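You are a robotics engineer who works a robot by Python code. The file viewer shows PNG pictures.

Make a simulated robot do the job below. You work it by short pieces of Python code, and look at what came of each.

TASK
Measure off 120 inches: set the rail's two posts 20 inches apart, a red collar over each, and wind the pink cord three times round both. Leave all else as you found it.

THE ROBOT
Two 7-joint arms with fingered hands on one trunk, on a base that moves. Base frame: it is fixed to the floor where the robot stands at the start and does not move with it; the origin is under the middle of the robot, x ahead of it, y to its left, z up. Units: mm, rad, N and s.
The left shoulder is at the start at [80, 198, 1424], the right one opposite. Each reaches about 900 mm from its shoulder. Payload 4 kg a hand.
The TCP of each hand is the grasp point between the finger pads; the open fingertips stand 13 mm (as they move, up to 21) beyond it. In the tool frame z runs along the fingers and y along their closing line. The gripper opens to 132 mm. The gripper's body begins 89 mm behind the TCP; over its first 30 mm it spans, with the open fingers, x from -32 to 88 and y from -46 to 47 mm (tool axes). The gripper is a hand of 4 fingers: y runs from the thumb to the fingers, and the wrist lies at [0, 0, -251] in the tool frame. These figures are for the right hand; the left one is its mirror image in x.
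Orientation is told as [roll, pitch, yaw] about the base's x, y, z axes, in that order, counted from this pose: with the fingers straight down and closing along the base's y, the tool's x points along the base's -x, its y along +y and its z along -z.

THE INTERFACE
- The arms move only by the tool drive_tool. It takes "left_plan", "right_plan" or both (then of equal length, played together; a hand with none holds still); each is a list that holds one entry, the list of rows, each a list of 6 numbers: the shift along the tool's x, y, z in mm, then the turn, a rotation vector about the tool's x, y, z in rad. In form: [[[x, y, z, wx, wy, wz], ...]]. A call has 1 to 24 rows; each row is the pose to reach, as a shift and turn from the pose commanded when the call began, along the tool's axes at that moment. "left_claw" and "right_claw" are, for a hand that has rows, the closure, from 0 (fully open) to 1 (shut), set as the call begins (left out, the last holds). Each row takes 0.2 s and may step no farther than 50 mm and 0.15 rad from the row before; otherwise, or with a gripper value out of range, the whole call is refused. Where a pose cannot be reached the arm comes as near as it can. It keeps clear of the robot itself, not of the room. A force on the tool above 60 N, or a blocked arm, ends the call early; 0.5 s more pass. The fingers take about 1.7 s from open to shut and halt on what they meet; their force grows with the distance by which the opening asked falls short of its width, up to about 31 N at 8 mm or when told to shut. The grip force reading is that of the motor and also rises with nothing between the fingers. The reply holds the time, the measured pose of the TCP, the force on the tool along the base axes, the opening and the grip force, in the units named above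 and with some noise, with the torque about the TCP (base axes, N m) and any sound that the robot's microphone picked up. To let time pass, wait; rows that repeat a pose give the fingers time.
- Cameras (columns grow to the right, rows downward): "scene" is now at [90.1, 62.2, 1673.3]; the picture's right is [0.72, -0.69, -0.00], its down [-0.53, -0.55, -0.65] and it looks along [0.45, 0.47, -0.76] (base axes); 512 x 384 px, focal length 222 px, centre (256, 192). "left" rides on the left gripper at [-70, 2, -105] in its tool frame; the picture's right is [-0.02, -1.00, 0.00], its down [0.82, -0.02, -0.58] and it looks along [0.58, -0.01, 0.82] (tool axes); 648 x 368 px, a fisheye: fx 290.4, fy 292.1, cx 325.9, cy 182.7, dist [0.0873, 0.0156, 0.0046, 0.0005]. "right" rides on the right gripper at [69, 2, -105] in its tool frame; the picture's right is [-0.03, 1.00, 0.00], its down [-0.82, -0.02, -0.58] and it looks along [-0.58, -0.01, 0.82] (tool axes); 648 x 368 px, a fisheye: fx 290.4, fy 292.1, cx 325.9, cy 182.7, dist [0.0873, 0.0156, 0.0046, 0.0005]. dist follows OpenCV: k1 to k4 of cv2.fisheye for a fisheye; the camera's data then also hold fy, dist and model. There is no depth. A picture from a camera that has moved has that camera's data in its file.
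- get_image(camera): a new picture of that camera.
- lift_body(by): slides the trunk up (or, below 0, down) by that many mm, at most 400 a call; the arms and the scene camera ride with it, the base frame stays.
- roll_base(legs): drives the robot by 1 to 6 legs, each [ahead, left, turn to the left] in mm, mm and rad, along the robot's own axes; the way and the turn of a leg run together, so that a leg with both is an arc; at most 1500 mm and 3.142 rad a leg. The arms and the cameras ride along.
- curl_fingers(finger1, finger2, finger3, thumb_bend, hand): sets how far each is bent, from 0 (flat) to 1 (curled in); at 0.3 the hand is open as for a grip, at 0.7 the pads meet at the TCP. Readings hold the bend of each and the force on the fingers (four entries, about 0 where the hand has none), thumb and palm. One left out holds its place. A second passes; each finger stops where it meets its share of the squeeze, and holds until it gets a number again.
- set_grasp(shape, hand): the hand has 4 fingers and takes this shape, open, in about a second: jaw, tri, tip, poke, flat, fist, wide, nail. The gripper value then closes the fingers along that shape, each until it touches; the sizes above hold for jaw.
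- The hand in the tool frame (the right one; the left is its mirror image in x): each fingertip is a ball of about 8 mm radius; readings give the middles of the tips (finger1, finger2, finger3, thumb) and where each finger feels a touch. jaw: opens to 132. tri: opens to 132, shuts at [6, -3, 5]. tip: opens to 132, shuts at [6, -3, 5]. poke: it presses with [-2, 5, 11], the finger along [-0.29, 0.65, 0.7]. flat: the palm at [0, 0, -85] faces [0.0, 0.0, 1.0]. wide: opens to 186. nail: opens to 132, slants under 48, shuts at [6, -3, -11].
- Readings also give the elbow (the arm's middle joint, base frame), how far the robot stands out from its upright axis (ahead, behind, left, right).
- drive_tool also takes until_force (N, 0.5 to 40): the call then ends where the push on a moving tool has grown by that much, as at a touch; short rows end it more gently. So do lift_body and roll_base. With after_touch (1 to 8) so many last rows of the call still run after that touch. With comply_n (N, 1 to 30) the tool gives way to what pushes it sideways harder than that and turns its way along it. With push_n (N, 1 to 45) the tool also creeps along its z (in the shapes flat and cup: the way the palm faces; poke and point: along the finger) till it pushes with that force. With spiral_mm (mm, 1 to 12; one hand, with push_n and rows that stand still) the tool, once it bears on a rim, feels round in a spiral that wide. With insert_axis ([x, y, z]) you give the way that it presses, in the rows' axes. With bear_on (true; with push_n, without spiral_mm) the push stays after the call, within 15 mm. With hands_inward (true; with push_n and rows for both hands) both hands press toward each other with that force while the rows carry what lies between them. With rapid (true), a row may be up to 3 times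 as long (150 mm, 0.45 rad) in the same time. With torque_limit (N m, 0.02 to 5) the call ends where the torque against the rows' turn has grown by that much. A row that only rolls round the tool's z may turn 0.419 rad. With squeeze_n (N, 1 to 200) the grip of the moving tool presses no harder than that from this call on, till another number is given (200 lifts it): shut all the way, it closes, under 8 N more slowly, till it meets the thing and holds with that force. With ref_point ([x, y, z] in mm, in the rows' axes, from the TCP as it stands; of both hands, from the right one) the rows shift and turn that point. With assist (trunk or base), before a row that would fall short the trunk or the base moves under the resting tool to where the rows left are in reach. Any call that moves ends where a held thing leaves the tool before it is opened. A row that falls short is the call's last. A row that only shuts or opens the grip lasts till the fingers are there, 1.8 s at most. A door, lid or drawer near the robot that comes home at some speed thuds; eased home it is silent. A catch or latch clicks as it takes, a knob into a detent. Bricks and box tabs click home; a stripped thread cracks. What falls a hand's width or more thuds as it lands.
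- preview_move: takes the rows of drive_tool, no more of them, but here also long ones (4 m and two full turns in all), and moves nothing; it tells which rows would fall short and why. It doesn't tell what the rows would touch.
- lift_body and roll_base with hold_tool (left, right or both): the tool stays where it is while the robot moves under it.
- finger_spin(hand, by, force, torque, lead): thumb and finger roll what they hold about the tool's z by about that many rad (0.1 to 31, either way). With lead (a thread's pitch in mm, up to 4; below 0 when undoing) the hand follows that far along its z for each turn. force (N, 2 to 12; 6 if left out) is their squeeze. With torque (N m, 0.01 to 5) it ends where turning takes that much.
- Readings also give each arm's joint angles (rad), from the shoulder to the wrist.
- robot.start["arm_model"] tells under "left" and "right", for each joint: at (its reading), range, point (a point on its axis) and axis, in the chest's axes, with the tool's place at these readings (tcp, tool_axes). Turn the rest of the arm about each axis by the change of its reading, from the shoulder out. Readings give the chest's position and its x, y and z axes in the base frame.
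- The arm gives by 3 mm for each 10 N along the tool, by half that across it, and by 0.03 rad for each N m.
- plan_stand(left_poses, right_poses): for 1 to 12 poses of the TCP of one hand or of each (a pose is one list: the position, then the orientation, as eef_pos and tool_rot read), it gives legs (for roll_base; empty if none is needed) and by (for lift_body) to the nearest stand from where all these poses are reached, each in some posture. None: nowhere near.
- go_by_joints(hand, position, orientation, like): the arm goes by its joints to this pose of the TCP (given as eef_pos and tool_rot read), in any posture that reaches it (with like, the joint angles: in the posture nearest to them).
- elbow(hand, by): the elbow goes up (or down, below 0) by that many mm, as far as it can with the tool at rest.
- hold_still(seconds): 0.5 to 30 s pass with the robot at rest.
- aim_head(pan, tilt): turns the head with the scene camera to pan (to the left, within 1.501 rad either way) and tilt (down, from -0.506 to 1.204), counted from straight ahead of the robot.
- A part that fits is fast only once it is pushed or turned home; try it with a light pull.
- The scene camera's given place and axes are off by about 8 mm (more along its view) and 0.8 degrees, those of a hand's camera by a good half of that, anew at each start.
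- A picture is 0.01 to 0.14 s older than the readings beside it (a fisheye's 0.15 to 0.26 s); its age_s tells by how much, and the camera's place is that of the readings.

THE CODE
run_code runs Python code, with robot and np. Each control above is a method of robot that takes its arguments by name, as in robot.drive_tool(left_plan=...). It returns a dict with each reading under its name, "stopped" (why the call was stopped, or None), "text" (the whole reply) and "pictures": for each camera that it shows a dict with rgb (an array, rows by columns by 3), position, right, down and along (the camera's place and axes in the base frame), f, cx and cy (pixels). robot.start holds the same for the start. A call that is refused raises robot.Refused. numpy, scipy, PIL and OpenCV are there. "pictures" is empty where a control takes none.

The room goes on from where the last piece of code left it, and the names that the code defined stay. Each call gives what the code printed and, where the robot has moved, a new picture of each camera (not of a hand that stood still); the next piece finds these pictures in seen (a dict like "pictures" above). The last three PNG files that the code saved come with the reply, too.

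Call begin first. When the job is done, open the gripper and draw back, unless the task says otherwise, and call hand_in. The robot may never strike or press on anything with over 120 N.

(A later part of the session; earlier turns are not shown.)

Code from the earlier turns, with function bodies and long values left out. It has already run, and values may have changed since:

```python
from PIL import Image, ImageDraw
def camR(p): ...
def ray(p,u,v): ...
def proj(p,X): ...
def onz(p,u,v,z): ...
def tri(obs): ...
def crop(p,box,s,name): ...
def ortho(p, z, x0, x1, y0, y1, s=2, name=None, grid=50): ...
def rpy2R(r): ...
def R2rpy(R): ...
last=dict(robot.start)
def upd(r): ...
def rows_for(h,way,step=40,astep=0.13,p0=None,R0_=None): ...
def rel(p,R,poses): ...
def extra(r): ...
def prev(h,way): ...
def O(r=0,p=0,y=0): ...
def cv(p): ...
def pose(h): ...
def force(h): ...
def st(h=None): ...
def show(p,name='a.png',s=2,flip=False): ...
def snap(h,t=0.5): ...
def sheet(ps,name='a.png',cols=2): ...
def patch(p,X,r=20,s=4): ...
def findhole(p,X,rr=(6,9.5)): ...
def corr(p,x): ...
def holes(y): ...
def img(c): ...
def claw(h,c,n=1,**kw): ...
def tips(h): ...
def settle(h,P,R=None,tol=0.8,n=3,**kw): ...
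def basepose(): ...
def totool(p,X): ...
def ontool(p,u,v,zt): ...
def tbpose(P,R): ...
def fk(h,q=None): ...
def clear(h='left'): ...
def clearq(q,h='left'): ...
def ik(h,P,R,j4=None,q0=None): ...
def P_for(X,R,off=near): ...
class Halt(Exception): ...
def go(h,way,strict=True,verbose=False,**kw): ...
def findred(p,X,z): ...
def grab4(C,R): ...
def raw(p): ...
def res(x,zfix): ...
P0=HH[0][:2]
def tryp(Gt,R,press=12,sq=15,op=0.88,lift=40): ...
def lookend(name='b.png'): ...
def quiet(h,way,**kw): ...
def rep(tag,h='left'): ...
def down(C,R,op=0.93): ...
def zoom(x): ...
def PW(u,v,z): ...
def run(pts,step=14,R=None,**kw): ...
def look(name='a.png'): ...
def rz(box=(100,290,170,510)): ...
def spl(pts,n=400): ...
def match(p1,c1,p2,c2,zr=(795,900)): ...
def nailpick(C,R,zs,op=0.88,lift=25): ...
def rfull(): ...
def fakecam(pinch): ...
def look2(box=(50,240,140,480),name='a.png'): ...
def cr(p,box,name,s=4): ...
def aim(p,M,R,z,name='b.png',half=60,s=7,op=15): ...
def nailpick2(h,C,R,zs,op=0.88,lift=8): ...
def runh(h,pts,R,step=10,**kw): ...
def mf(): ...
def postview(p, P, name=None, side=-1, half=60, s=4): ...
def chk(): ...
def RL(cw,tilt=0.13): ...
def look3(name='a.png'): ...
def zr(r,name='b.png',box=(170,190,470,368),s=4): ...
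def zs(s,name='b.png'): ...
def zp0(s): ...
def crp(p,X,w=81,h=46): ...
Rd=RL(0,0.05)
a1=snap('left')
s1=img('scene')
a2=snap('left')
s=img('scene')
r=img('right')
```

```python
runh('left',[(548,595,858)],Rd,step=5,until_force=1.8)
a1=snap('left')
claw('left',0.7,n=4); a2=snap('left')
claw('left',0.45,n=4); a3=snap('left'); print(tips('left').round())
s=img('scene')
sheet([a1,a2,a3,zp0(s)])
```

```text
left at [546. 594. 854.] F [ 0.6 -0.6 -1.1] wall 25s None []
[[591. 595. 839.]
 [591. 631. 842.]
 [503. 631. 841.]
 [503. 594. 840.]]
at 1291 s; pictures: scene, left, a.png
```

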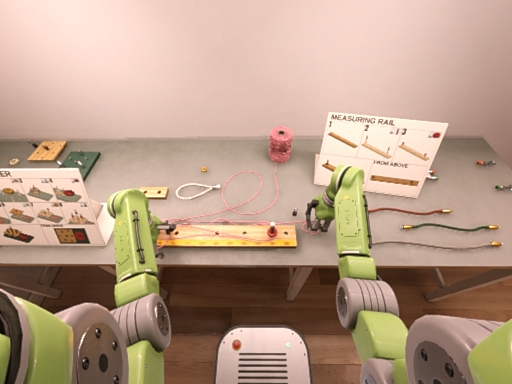

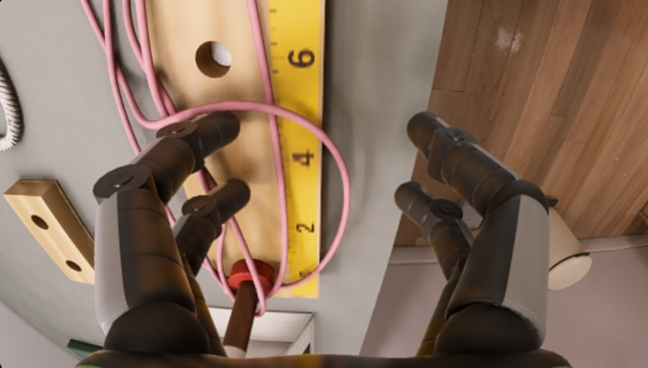

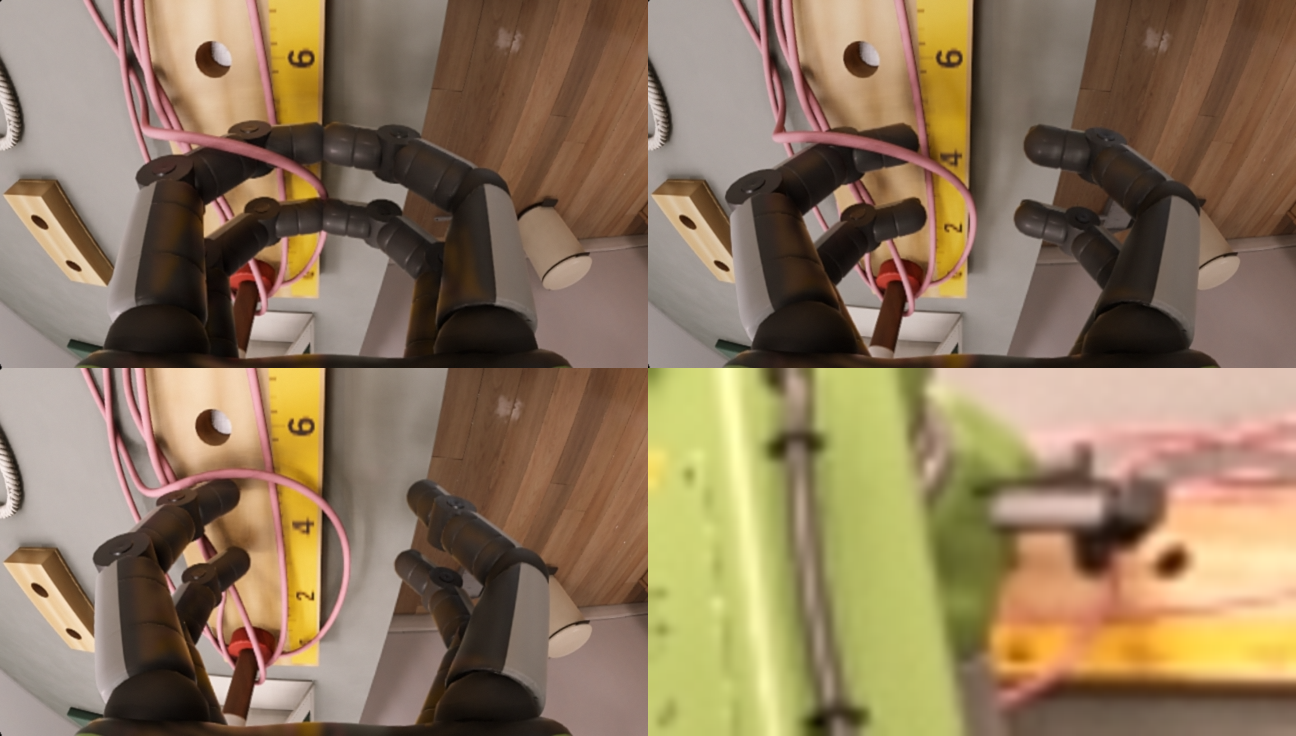

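```python
p,R=pose('left')
quiet('left',[(p+[0,6,25],None),(p+[0,6,70],None)],step=8,until_force=2); rep('up','left')
a1=snap('left')
claw('left',0.7,n=2)
runh('left',[(640,590,950)],RL(30,0.1),step=20)
a2=snap('left'); s=img('scene')
sheet([a1,a2]); zs(s)
```

```text
up tipz [909.3 910.4] y [ 43.8 -43.8] F [ 0.2 -0.8  0.1] ff [0.1, 0.1, 0.0, 0.1, 0.0, 0.1] gf 0.1 w 72.3
left at [644. 588. 951.] F [-0.5  0.7  0. ] wall 12s None []
at 1299 s; pictures: scene, left, a.png, b.png
```

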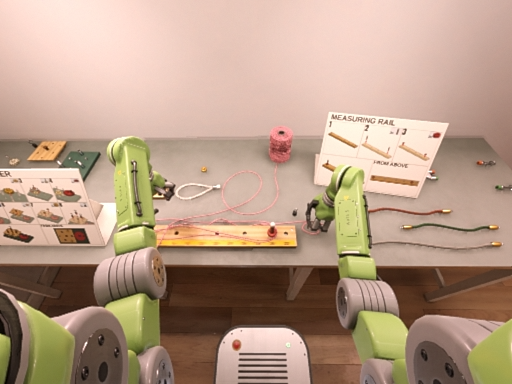

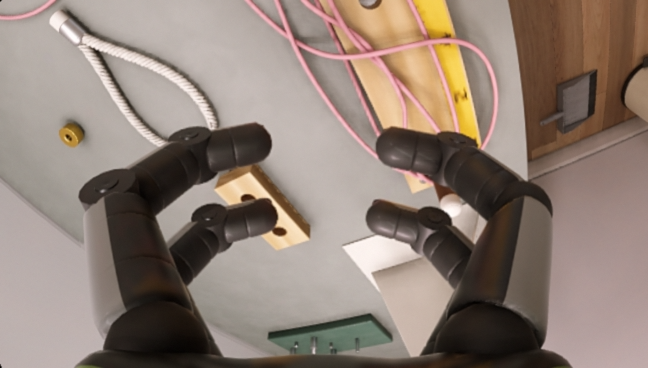

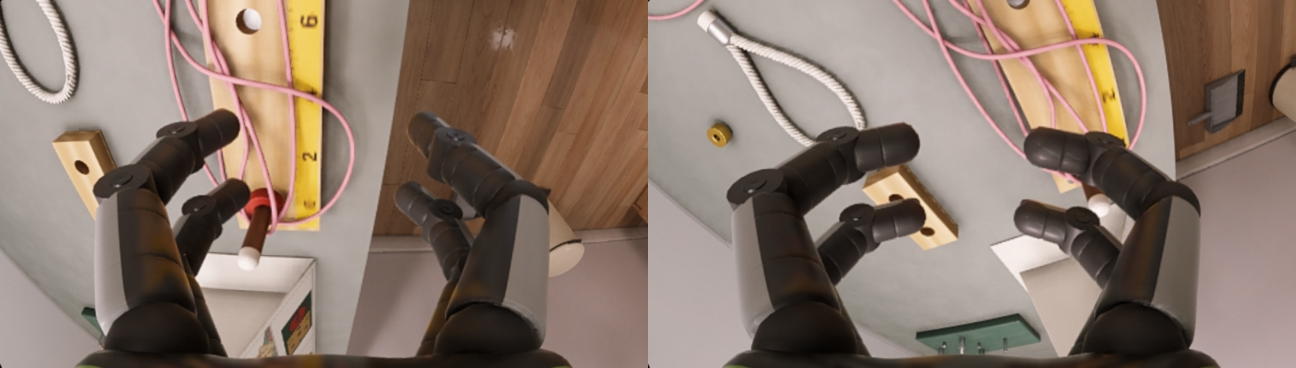

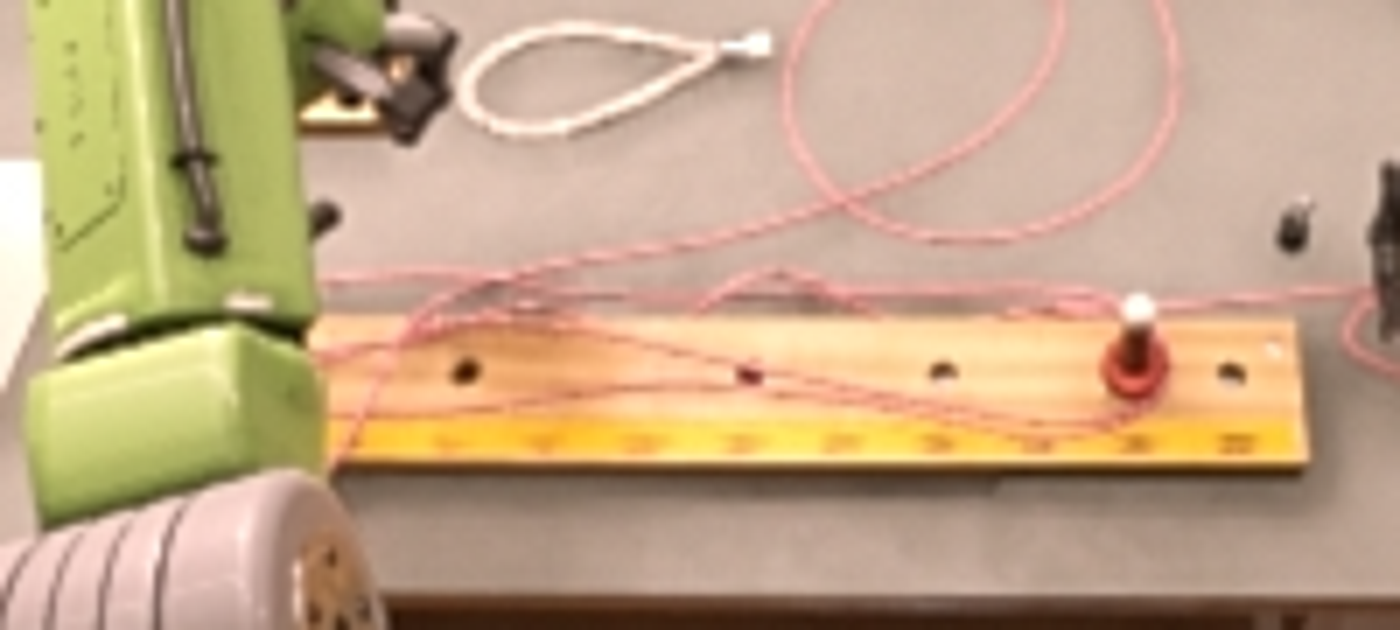

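```python
claw('left',0.2,n=2)
runh('left',[(600,600,985)],RL(90,0.0),step=25)
a2=snap('left')
ortho(a2,820,480,760,330,820,s=2.8,name='b.png',grid=20)
```

```text
left at [597. 600. 967.] F [ 0.6 -0.1  0.5] wall 18s None []
at 1304 s; pictures: scene, left, b.png
```

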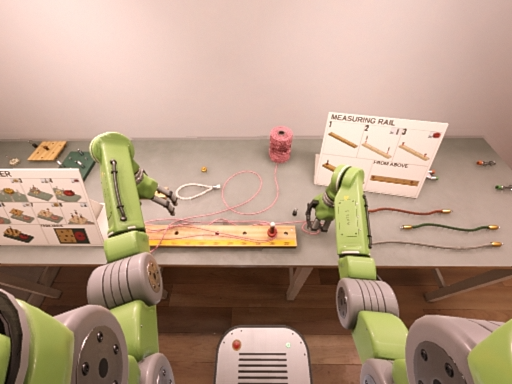

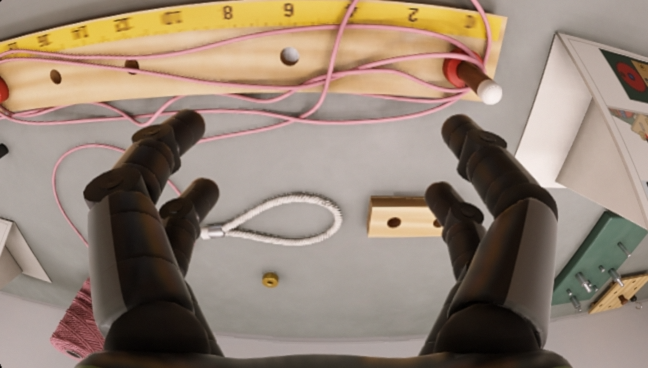

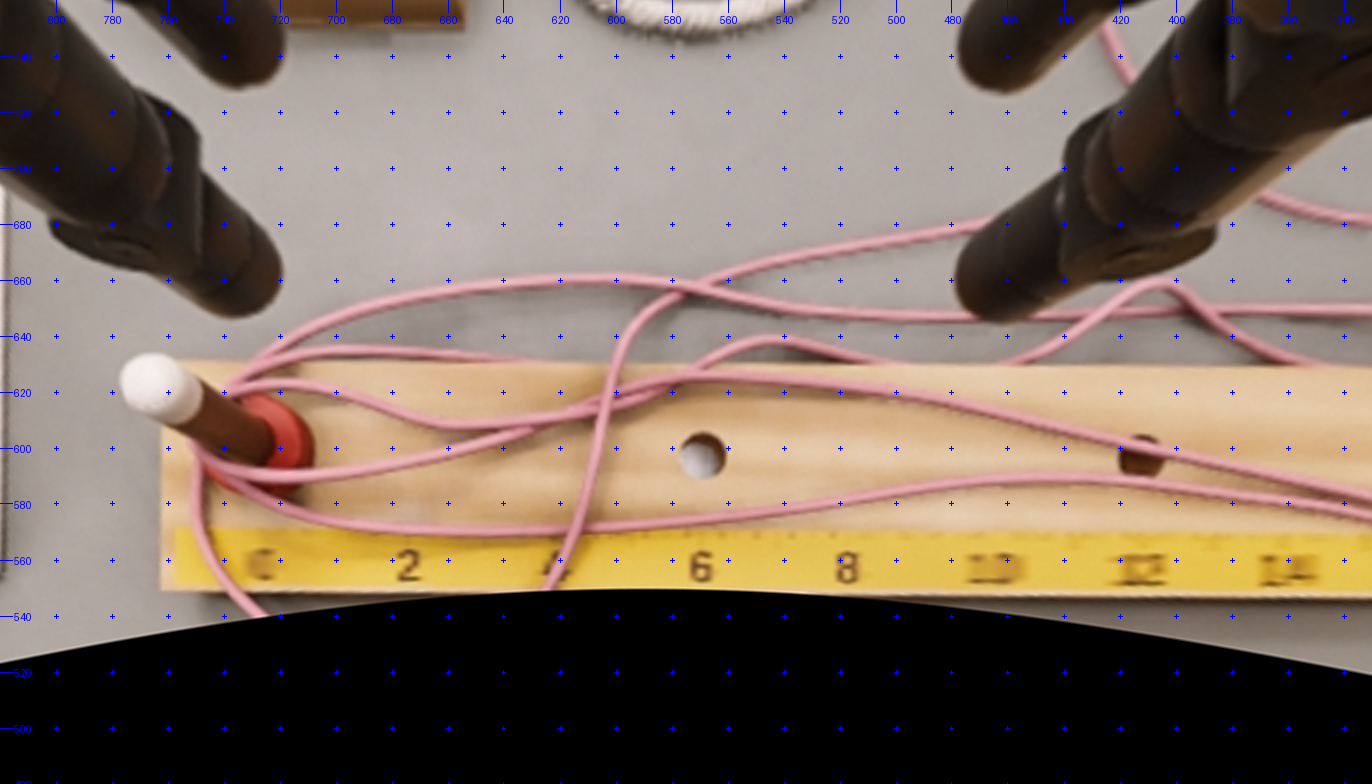

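```python
claw('left',0.6,n=2)
runh('left',[(720,420,960)],RL(130,0.1),step=30)
a2=snap('left')
ortho(a2,805,600,960,120,520,s=2.8,name='b.png',grid=20)
print(last['left_joint angles'])
```

```text
left at [721. 420. 956.] F [-0.8 -0.9 -0.6] wall 12s None []
[-0.052, 0.22, 1.07, 0.545, 0.827, -2.19, -1.436]
at 1309 s; pictures: scene, left, b.png
```

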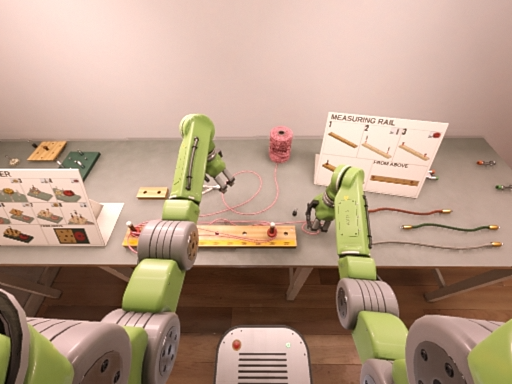

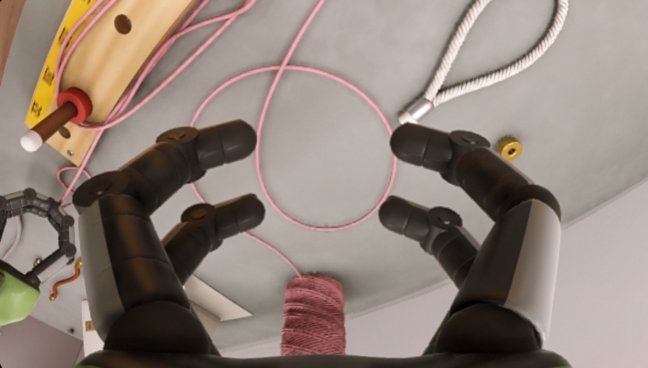

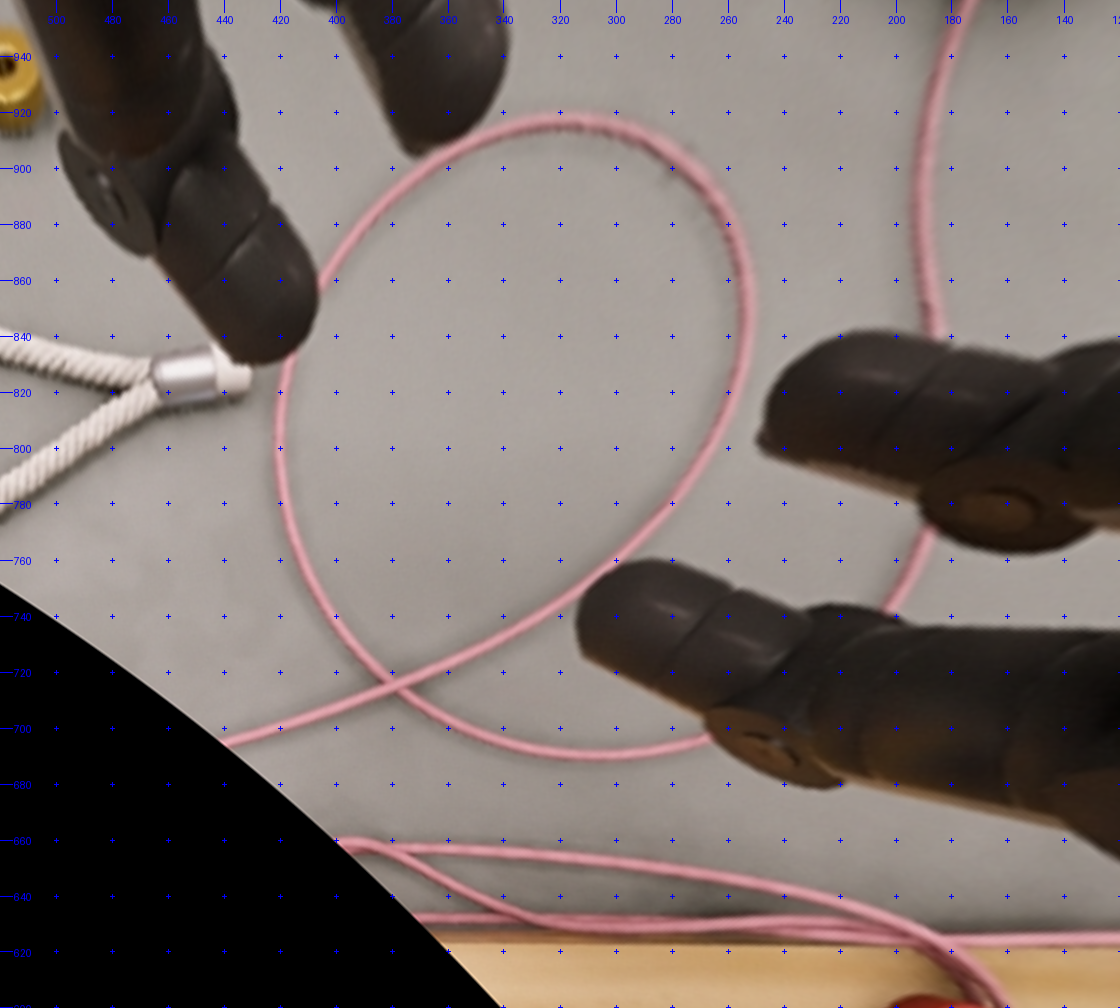

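```python
Rp=RL(139,0.17); M=(760,299)
claw('left',0.88,n=2)
runh('left',[(750,320,900),(760,299,855)],Rp,step=20)
a=snap('left'); aim(a,M,Rp,805)
```

```text
left at [761. 300. 855.] F [-1.1 -0.1  1.2] wall 12s None []
at 1314 s; pictures: scene, left, b.png
```

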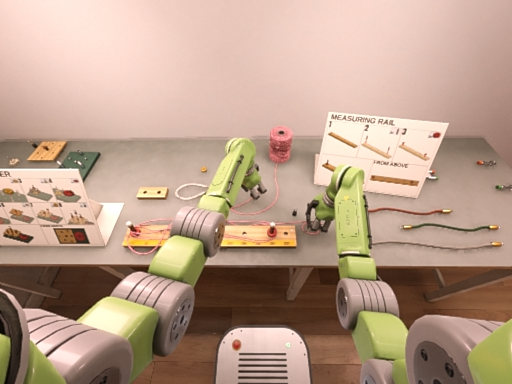

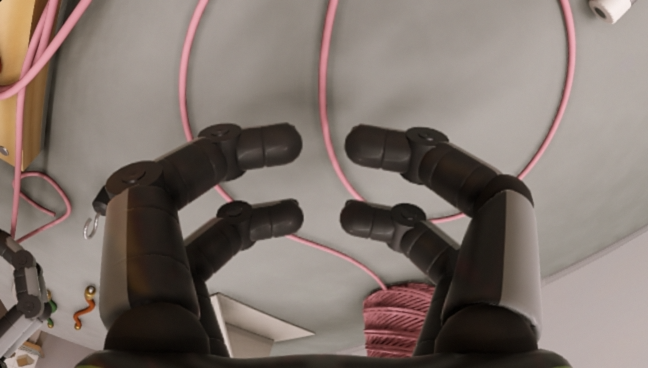

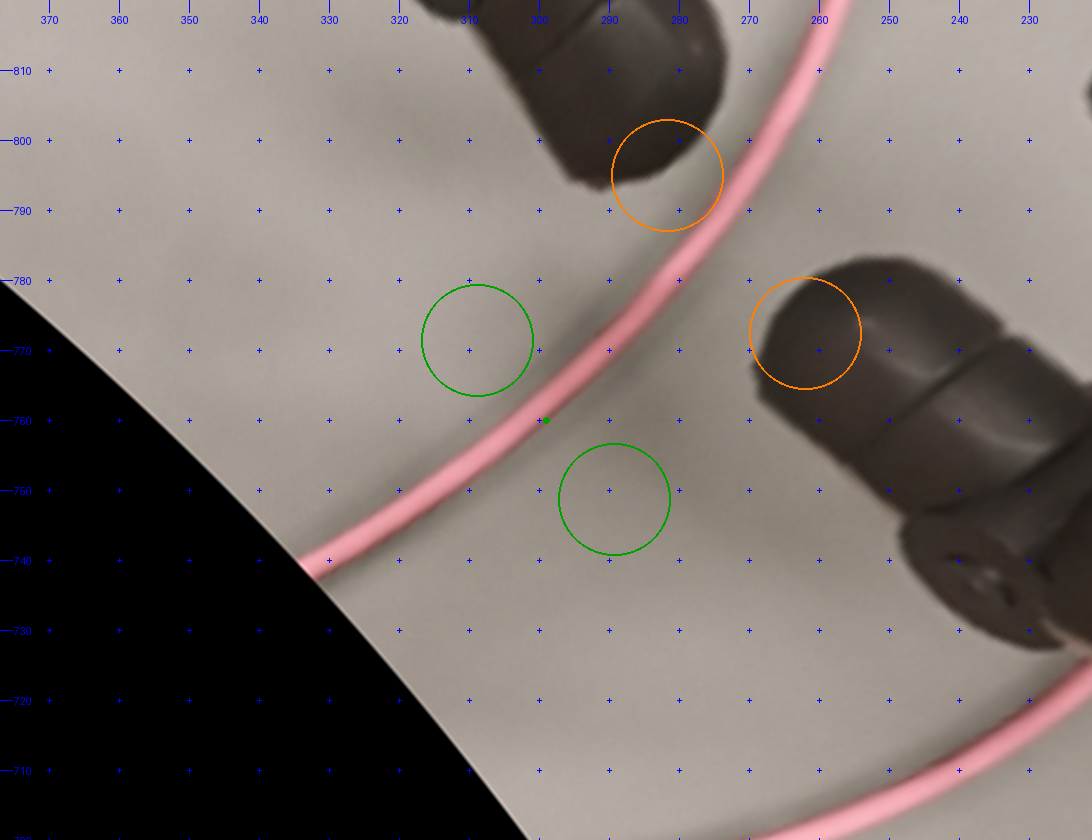

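```python
M=(761,300)
runh('left',[(M[0],M[1],828)],Rp,step=8,until_force=2)
nailpick2('left',M,Rp,807,lift=20)
```

```text
left at [762. 300. 828.] F [-0.2 -0.5  0.9] wall 8s None []
down tipz [807.9 808. ] y [ 16.1 -16.5] F [ 1.3 -0.1  2. ] ff [1.2, 0.0, 0.0, 0.0, 0.9, 0.1] gf 0.0 w 15.8
press tipz [808.3 808.3] y [ 16.1 -16.5] F [ 1.  -0.9  3.8] ff [1.4, 0.1, 0.0, 0.0, 2.0, 0.0] gf 0.1 w 15.8
shut tipz [808.1 808.6] y [ 5.9 -7.1] F [-0.2  0.8  5. ] ff [2.1, 0.0, 0.0, 0.0, 3.2, 0.0] gf 5.2 w 0.3
up tipz [814.9 814.7] y [ 6.5 -7.1] F [-0.4  0.3 -0.5] ff [0.0, 0.0, 0.1, 0.1, 0.1, 0.1] gf 11.2 w 0.3
up tipz [835.2 835. ] y [ 6.5 -7.1] F [ 0.3 -0.5  0.2] ff [0.0, 0.0, 0.0, 0.0, 0.1, 0.0] gf 11.2 w 0.3
at 1327 s; pictures: scene, left, a.png
```

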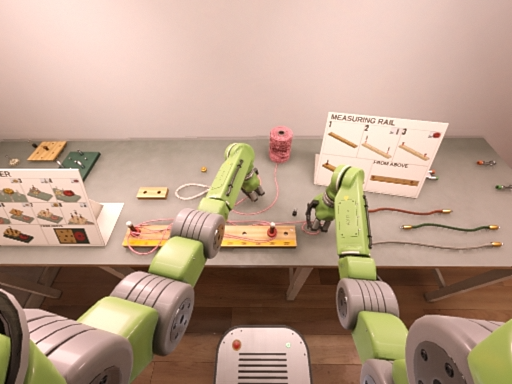

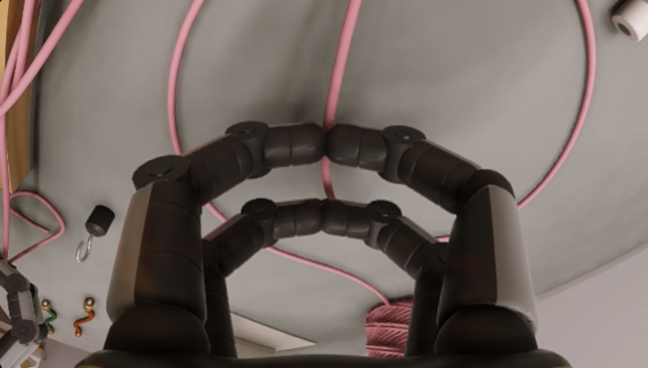

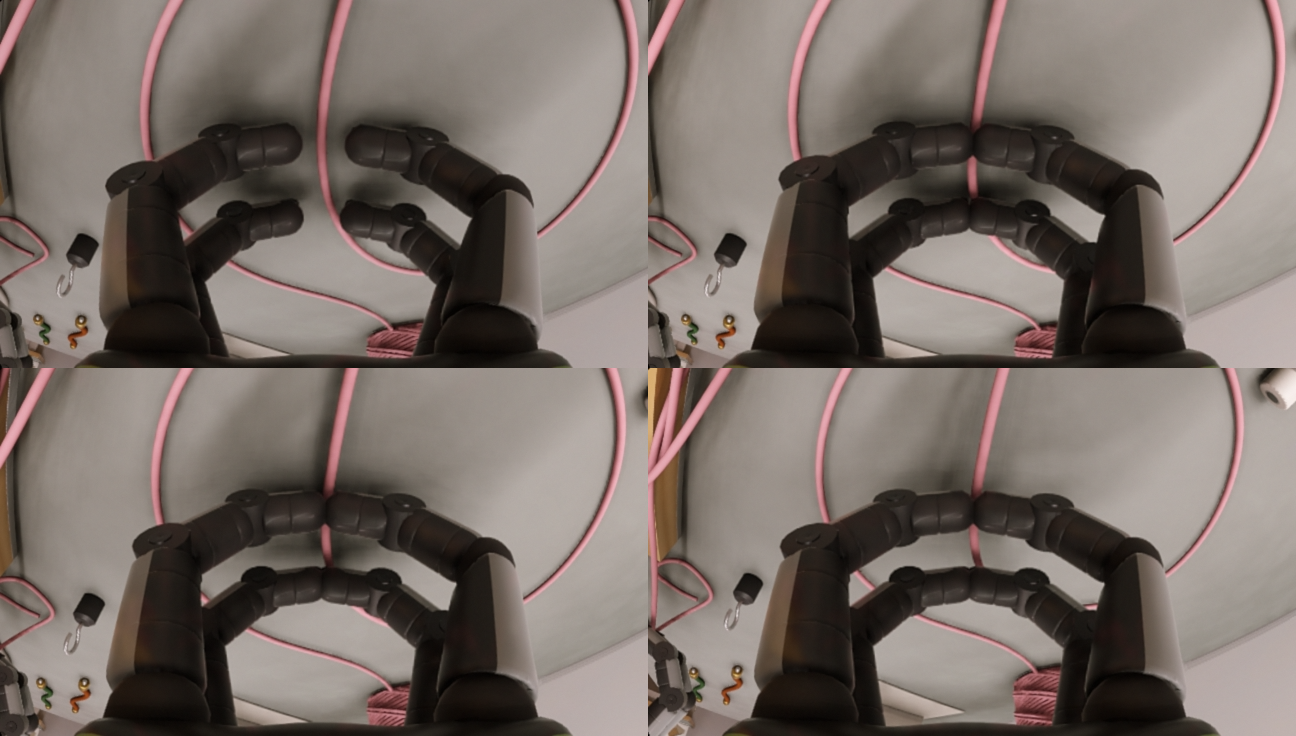

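```python
runh('left',[(735,265,848),(705,225,855)],RL(150,0.15),step=6,until_force=1.8)
l,r,s=look3(); zs(s); print(mf())
```

```text
left at [706. 225. 855.] F [ 0.   0.1 -0.4] wall 27s None []
(array([-0.46,  0.8 ,  0.5 ]), array([-0.54,  0.4 ,  0.1 ]), [-0.09, 0.12, 0.36], [-0.09, 0.03, 0.02])
at 1333 s; pictures: scene, left, a.png, b.png
```

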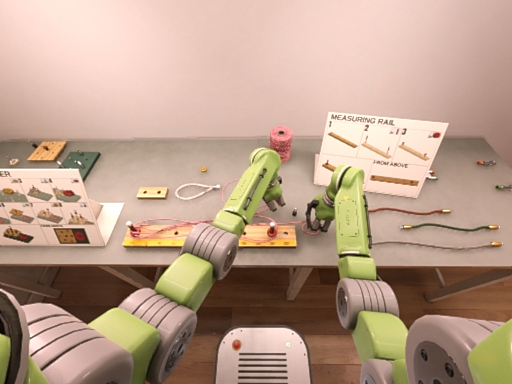

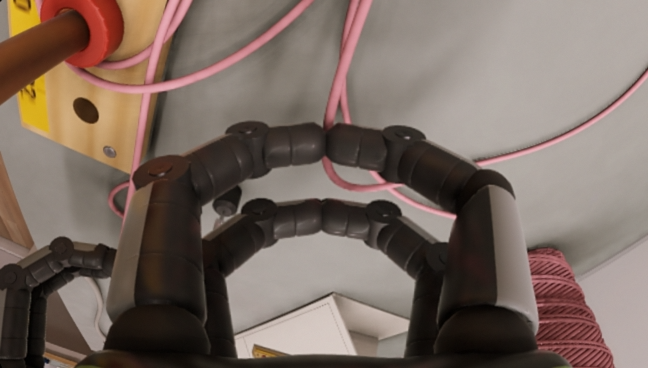

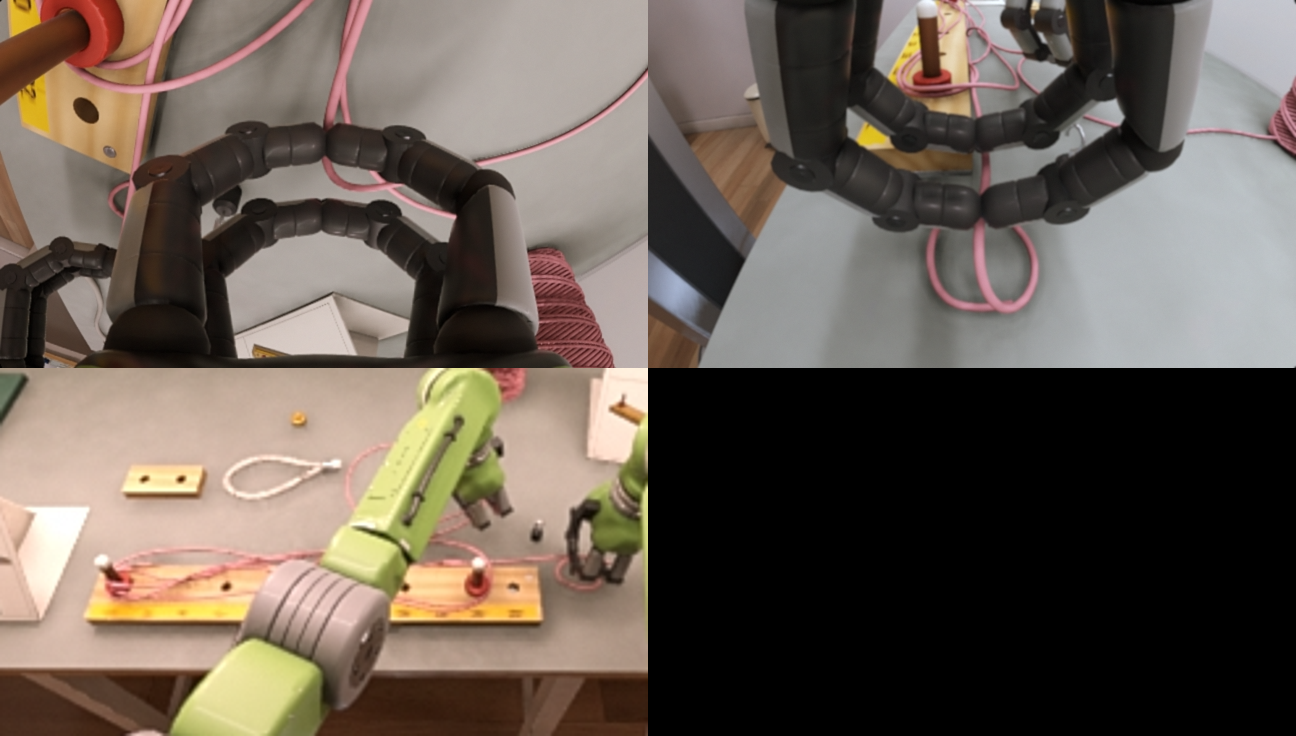

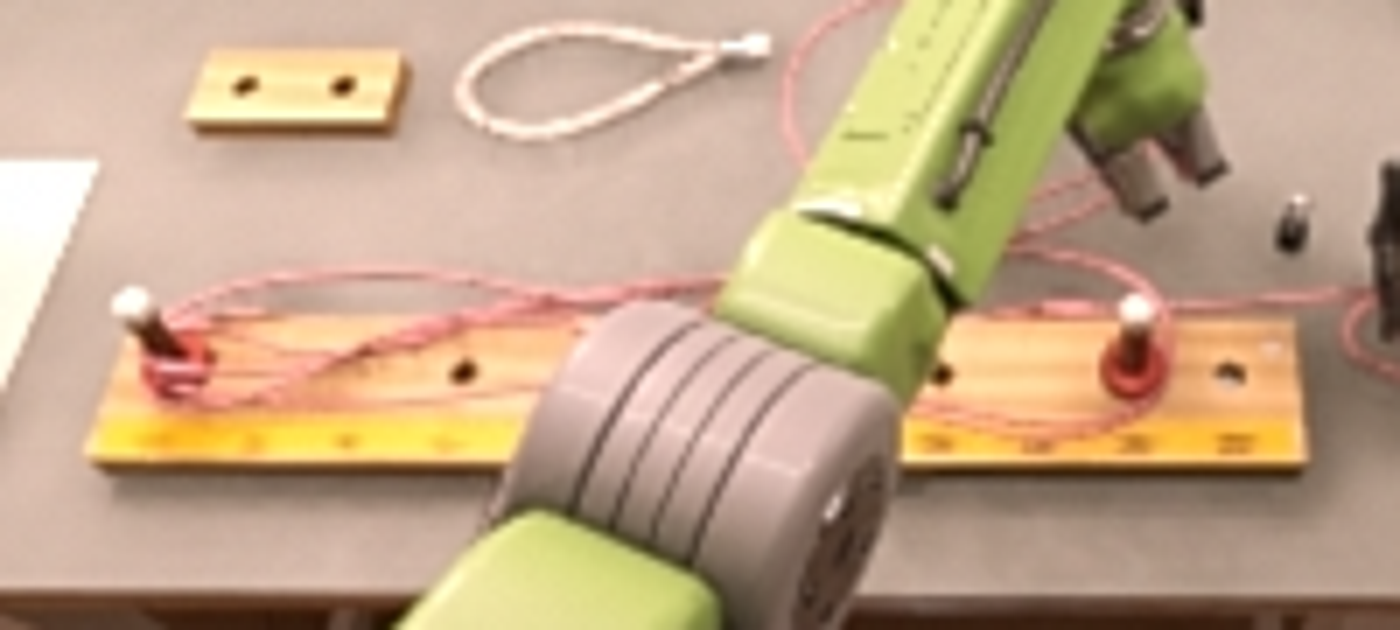

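```python
zr(r,'b.png',box=(220,250,420,368),s=7)
ortho(r,808,560,800,150,620,s=2.8,name='c.png',grid=20)
```

```text
at 1333 s; pictures: b.png, c.png
```

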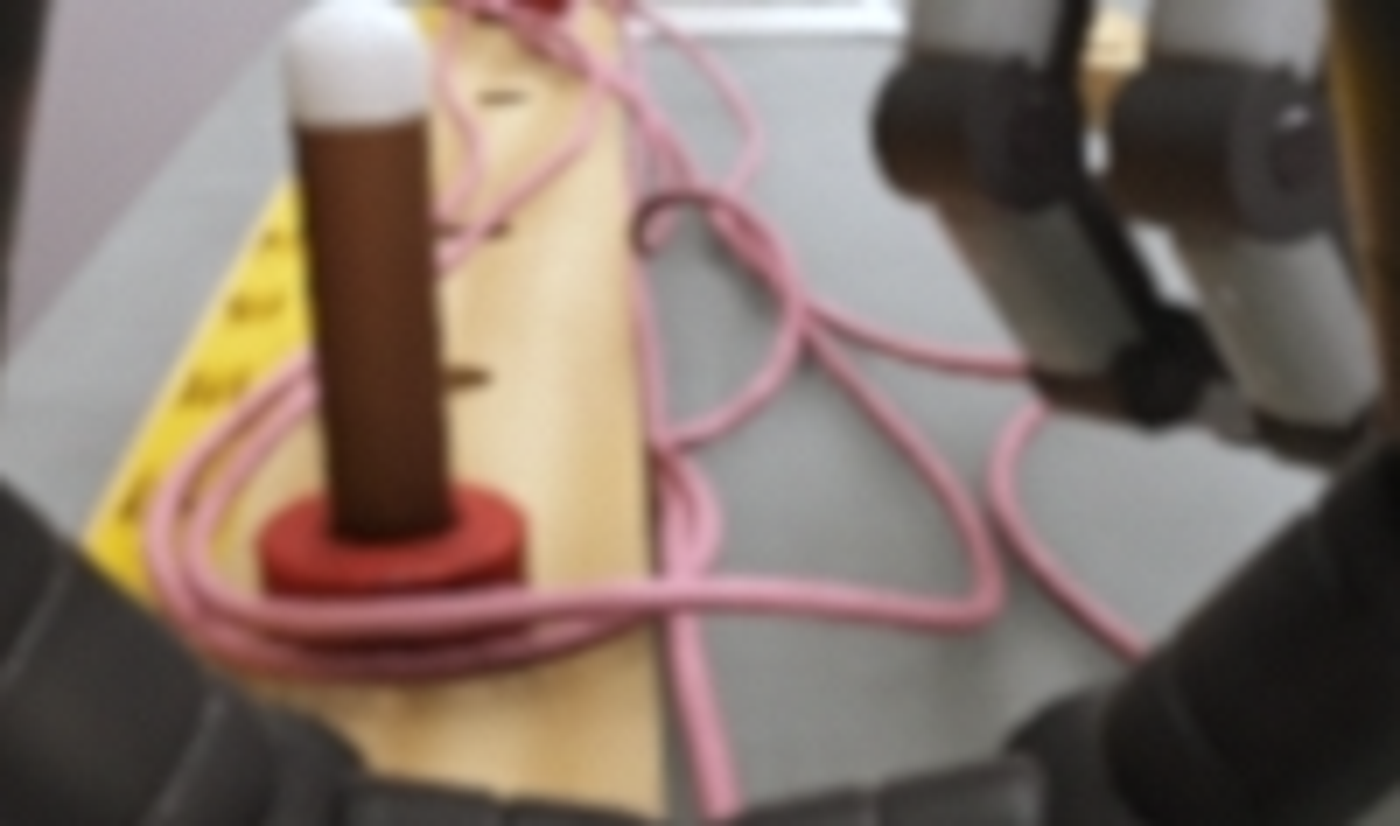

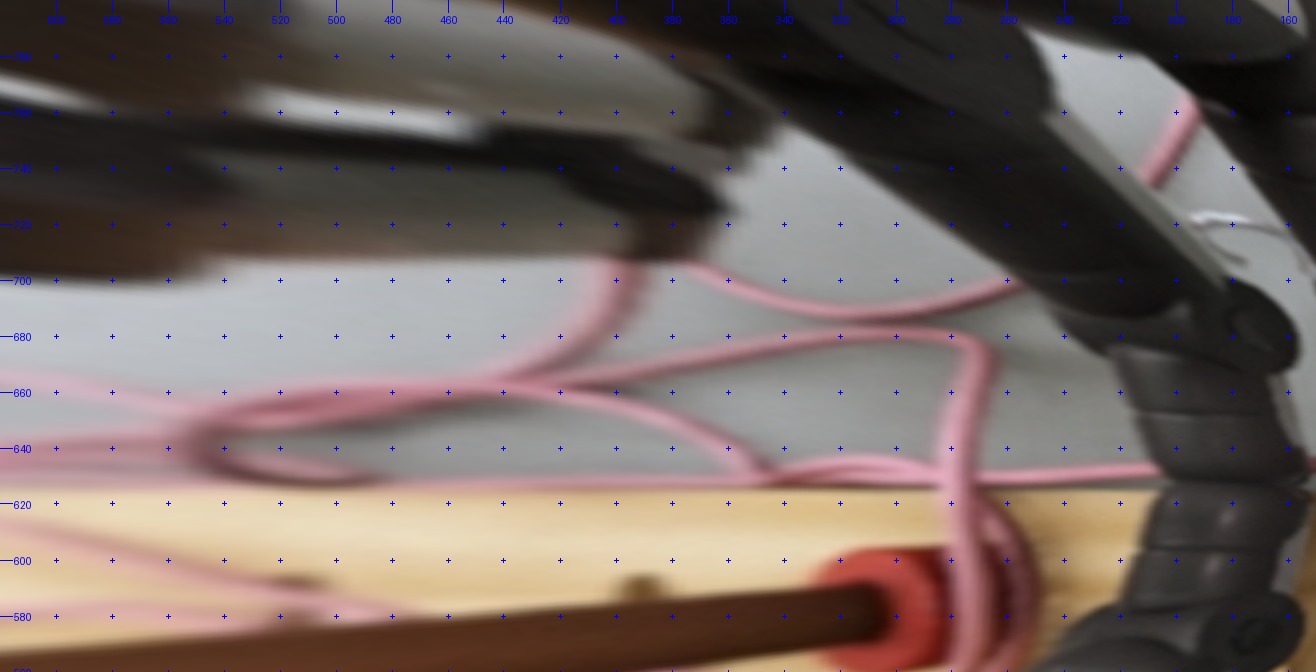

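```python
Re=RL(180,0.12)
runh('left',[(685,195,880)],RL(170,0.13),step=5,until_force=1.8)
runh('left',[(660,176,922)],Re,step=5,until_force=1.8)
l,r,s=look3(); zr(r,'b.png',box=(200,230,440,368),s=5); print(mf())
```

```text
left at [685. 193. 881.] F [ 0.2 -0.4  0.1] wall 17s None []
left at [663. 177. 921.] F [0.5 0.8 0. ] wall 16s None []
(array([-0.08,  0.12,  1.5 ]), array([-0.2 ,  0.04,  0.3 ]), [-0.09, 0.35, -0.27], [-0.09, -0.02, 0.08])
at 1340 s; pictures: scene, left, a.png, b.png
```

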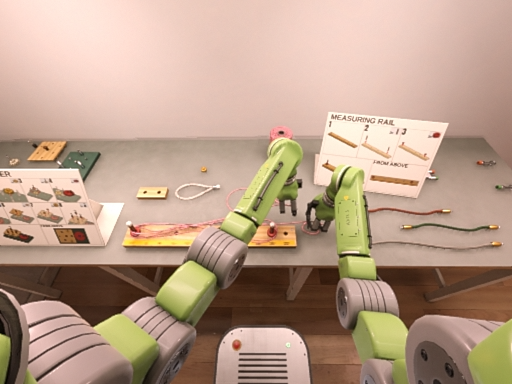

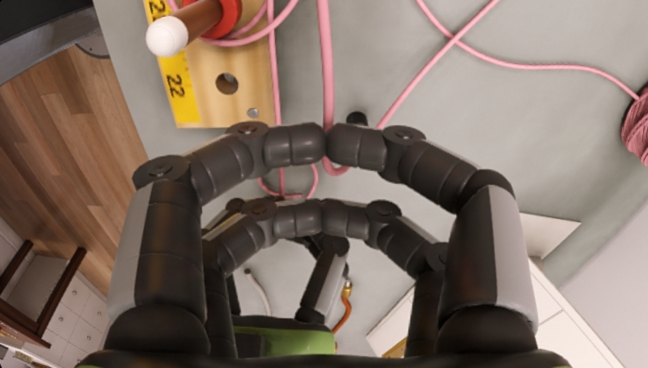

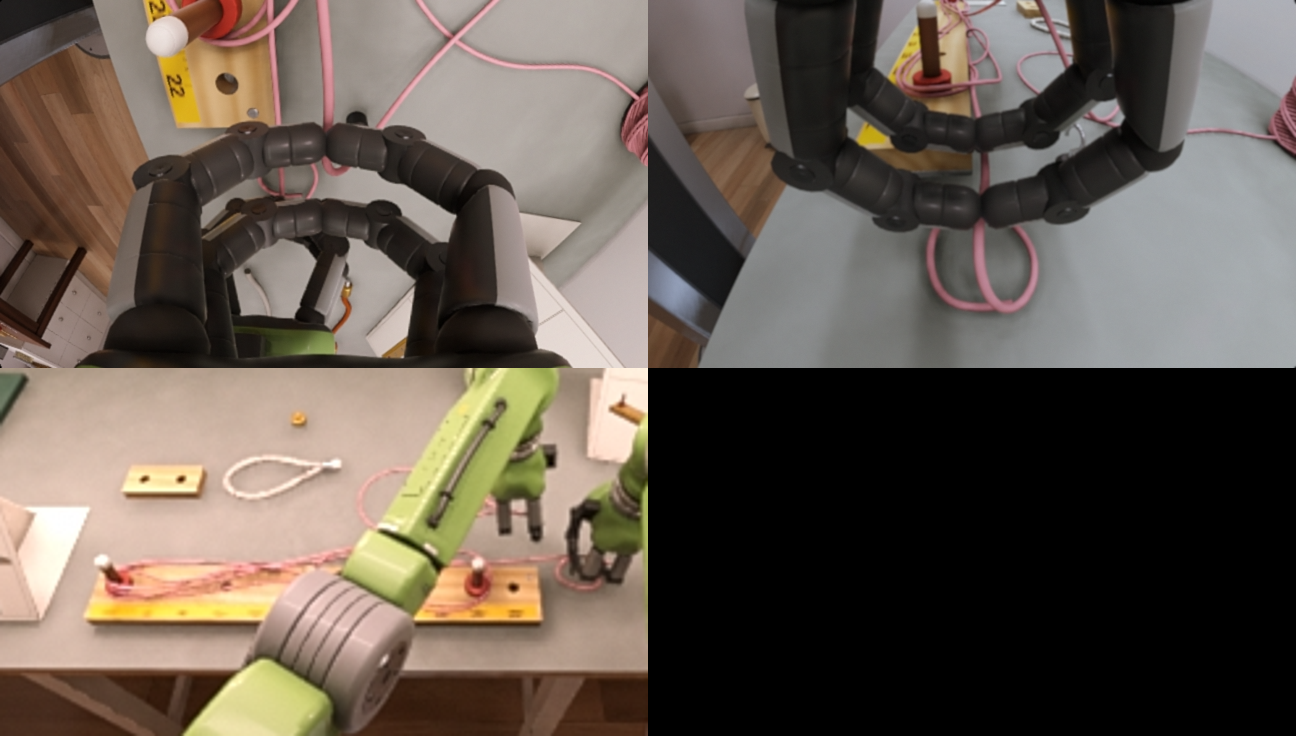

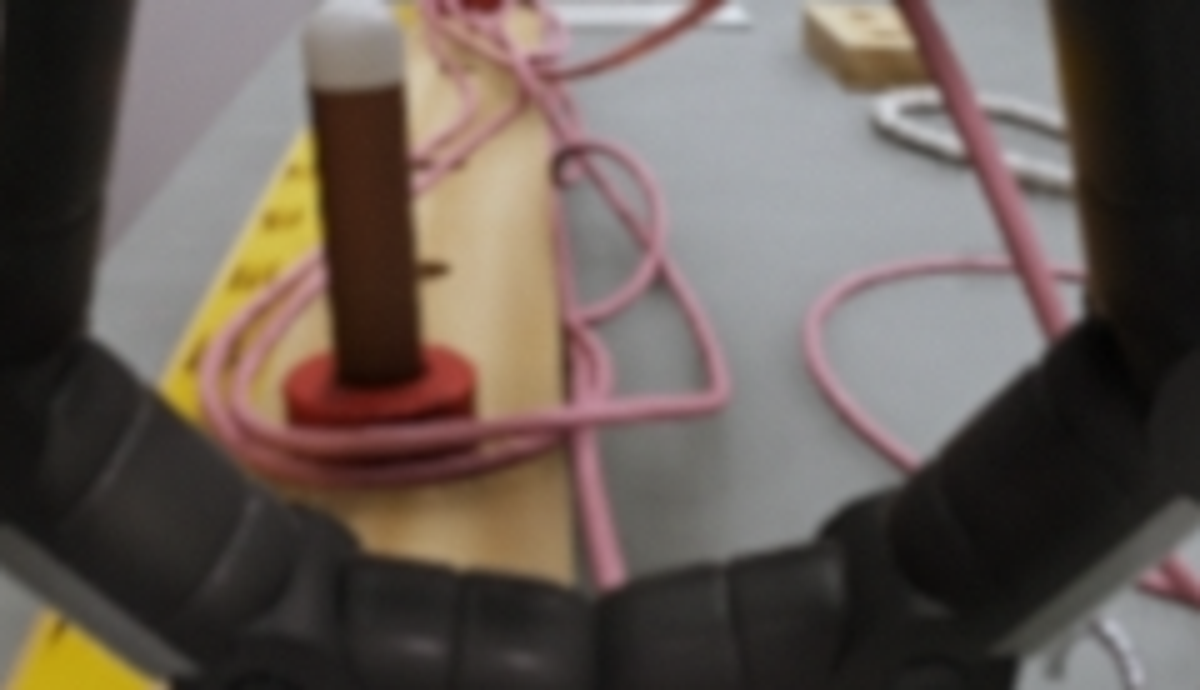

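```python
runh('left',[(610,175,923)],Re,step=5,until_force=1.8)
a1=snap('left'); r1=img('right')
runh('left',[(563,175,923)],Re,step=5,until_force=1.8)
a2=snap('left'); r=img('right'); s=img('scene')
sheet([a1,r1['rgb'][::-1,::-1],a2,r['rgb'][::-1,::-1]]); zs(s); print(mf())
```

```text
left at [608. 176. 923.] F [-0.1  0.1  0. ] wall 21s None []
left at [564. 175. 919.] F [-0.4  0.7  0.6] wall 16s None []
(array([ 0.2 , -0.04,  0.2 ]), array([-0.3 ,  0.05, -0.8 ]), [-0.35, -0.12, -0.12], [0.21, 0.15, -0.05])
at 1347 s; pictures: scene, left, a.png, b.png
```

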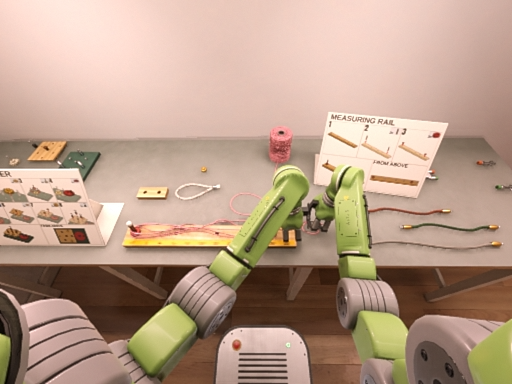

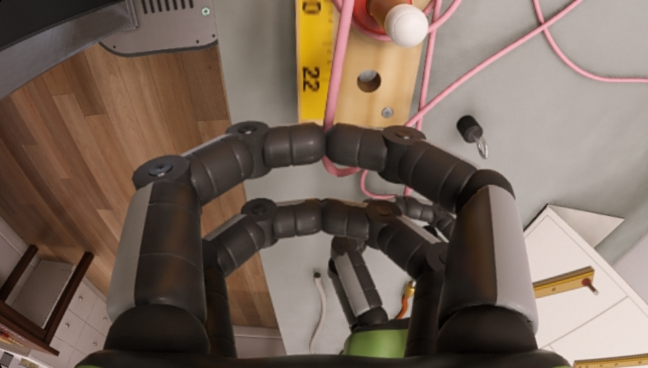

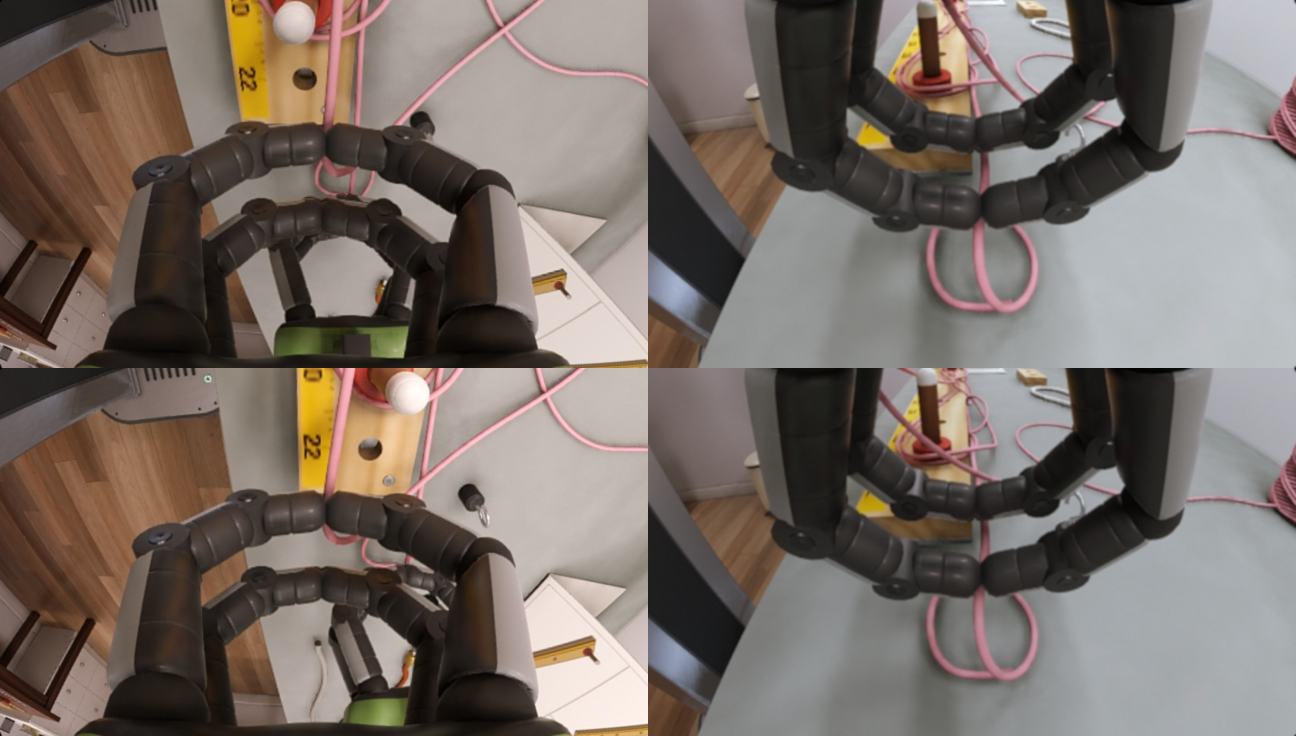

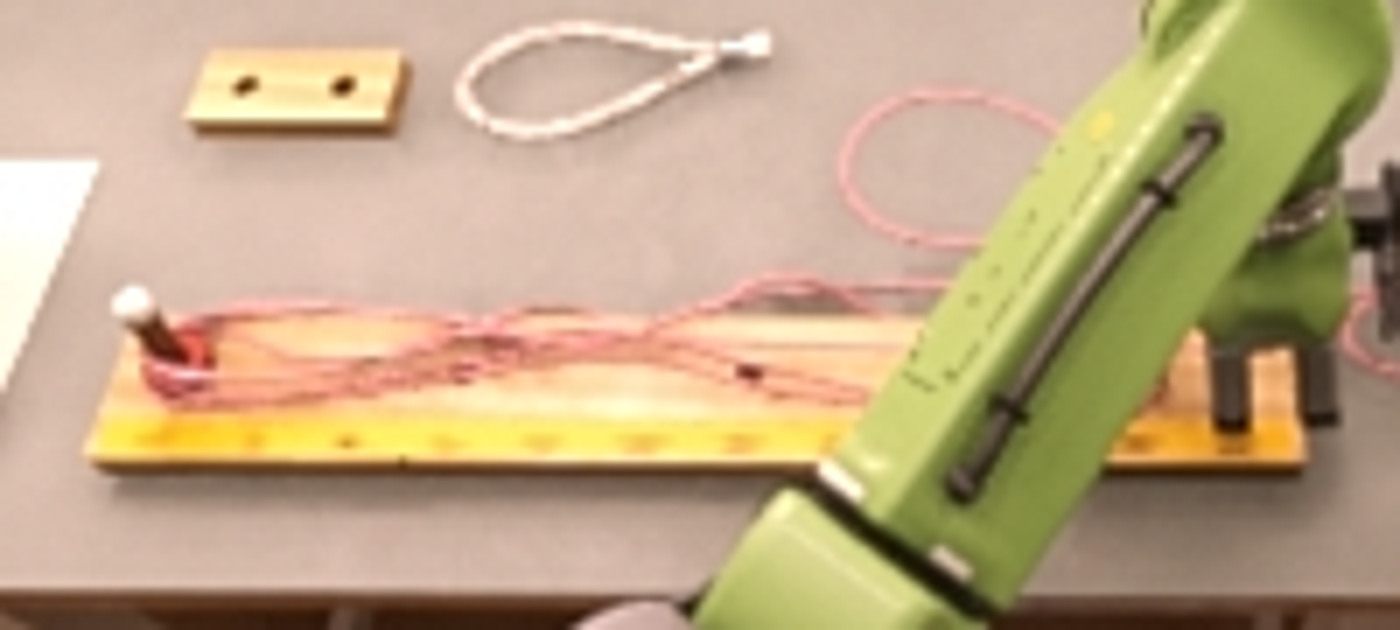

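```python
runh('left',[(562,172,885),(562,168,854)],Re,step=5,until_force=1.8)
l,r,s=look3(); zs(s); print(mf())
```

```text
left at [562. 167. 854.] F [-0.4 -0.4  0.6] wall 18s None []
(array([ 0.19, -0.64, -0.5 ]), array([-0.05, -0.3 ,  0.4 ]), [0.0, 0.03, -0.09], [-0.03, 0.1, -0.3])
at 1352 s; pictures: scene, left, a.png, b.png
```

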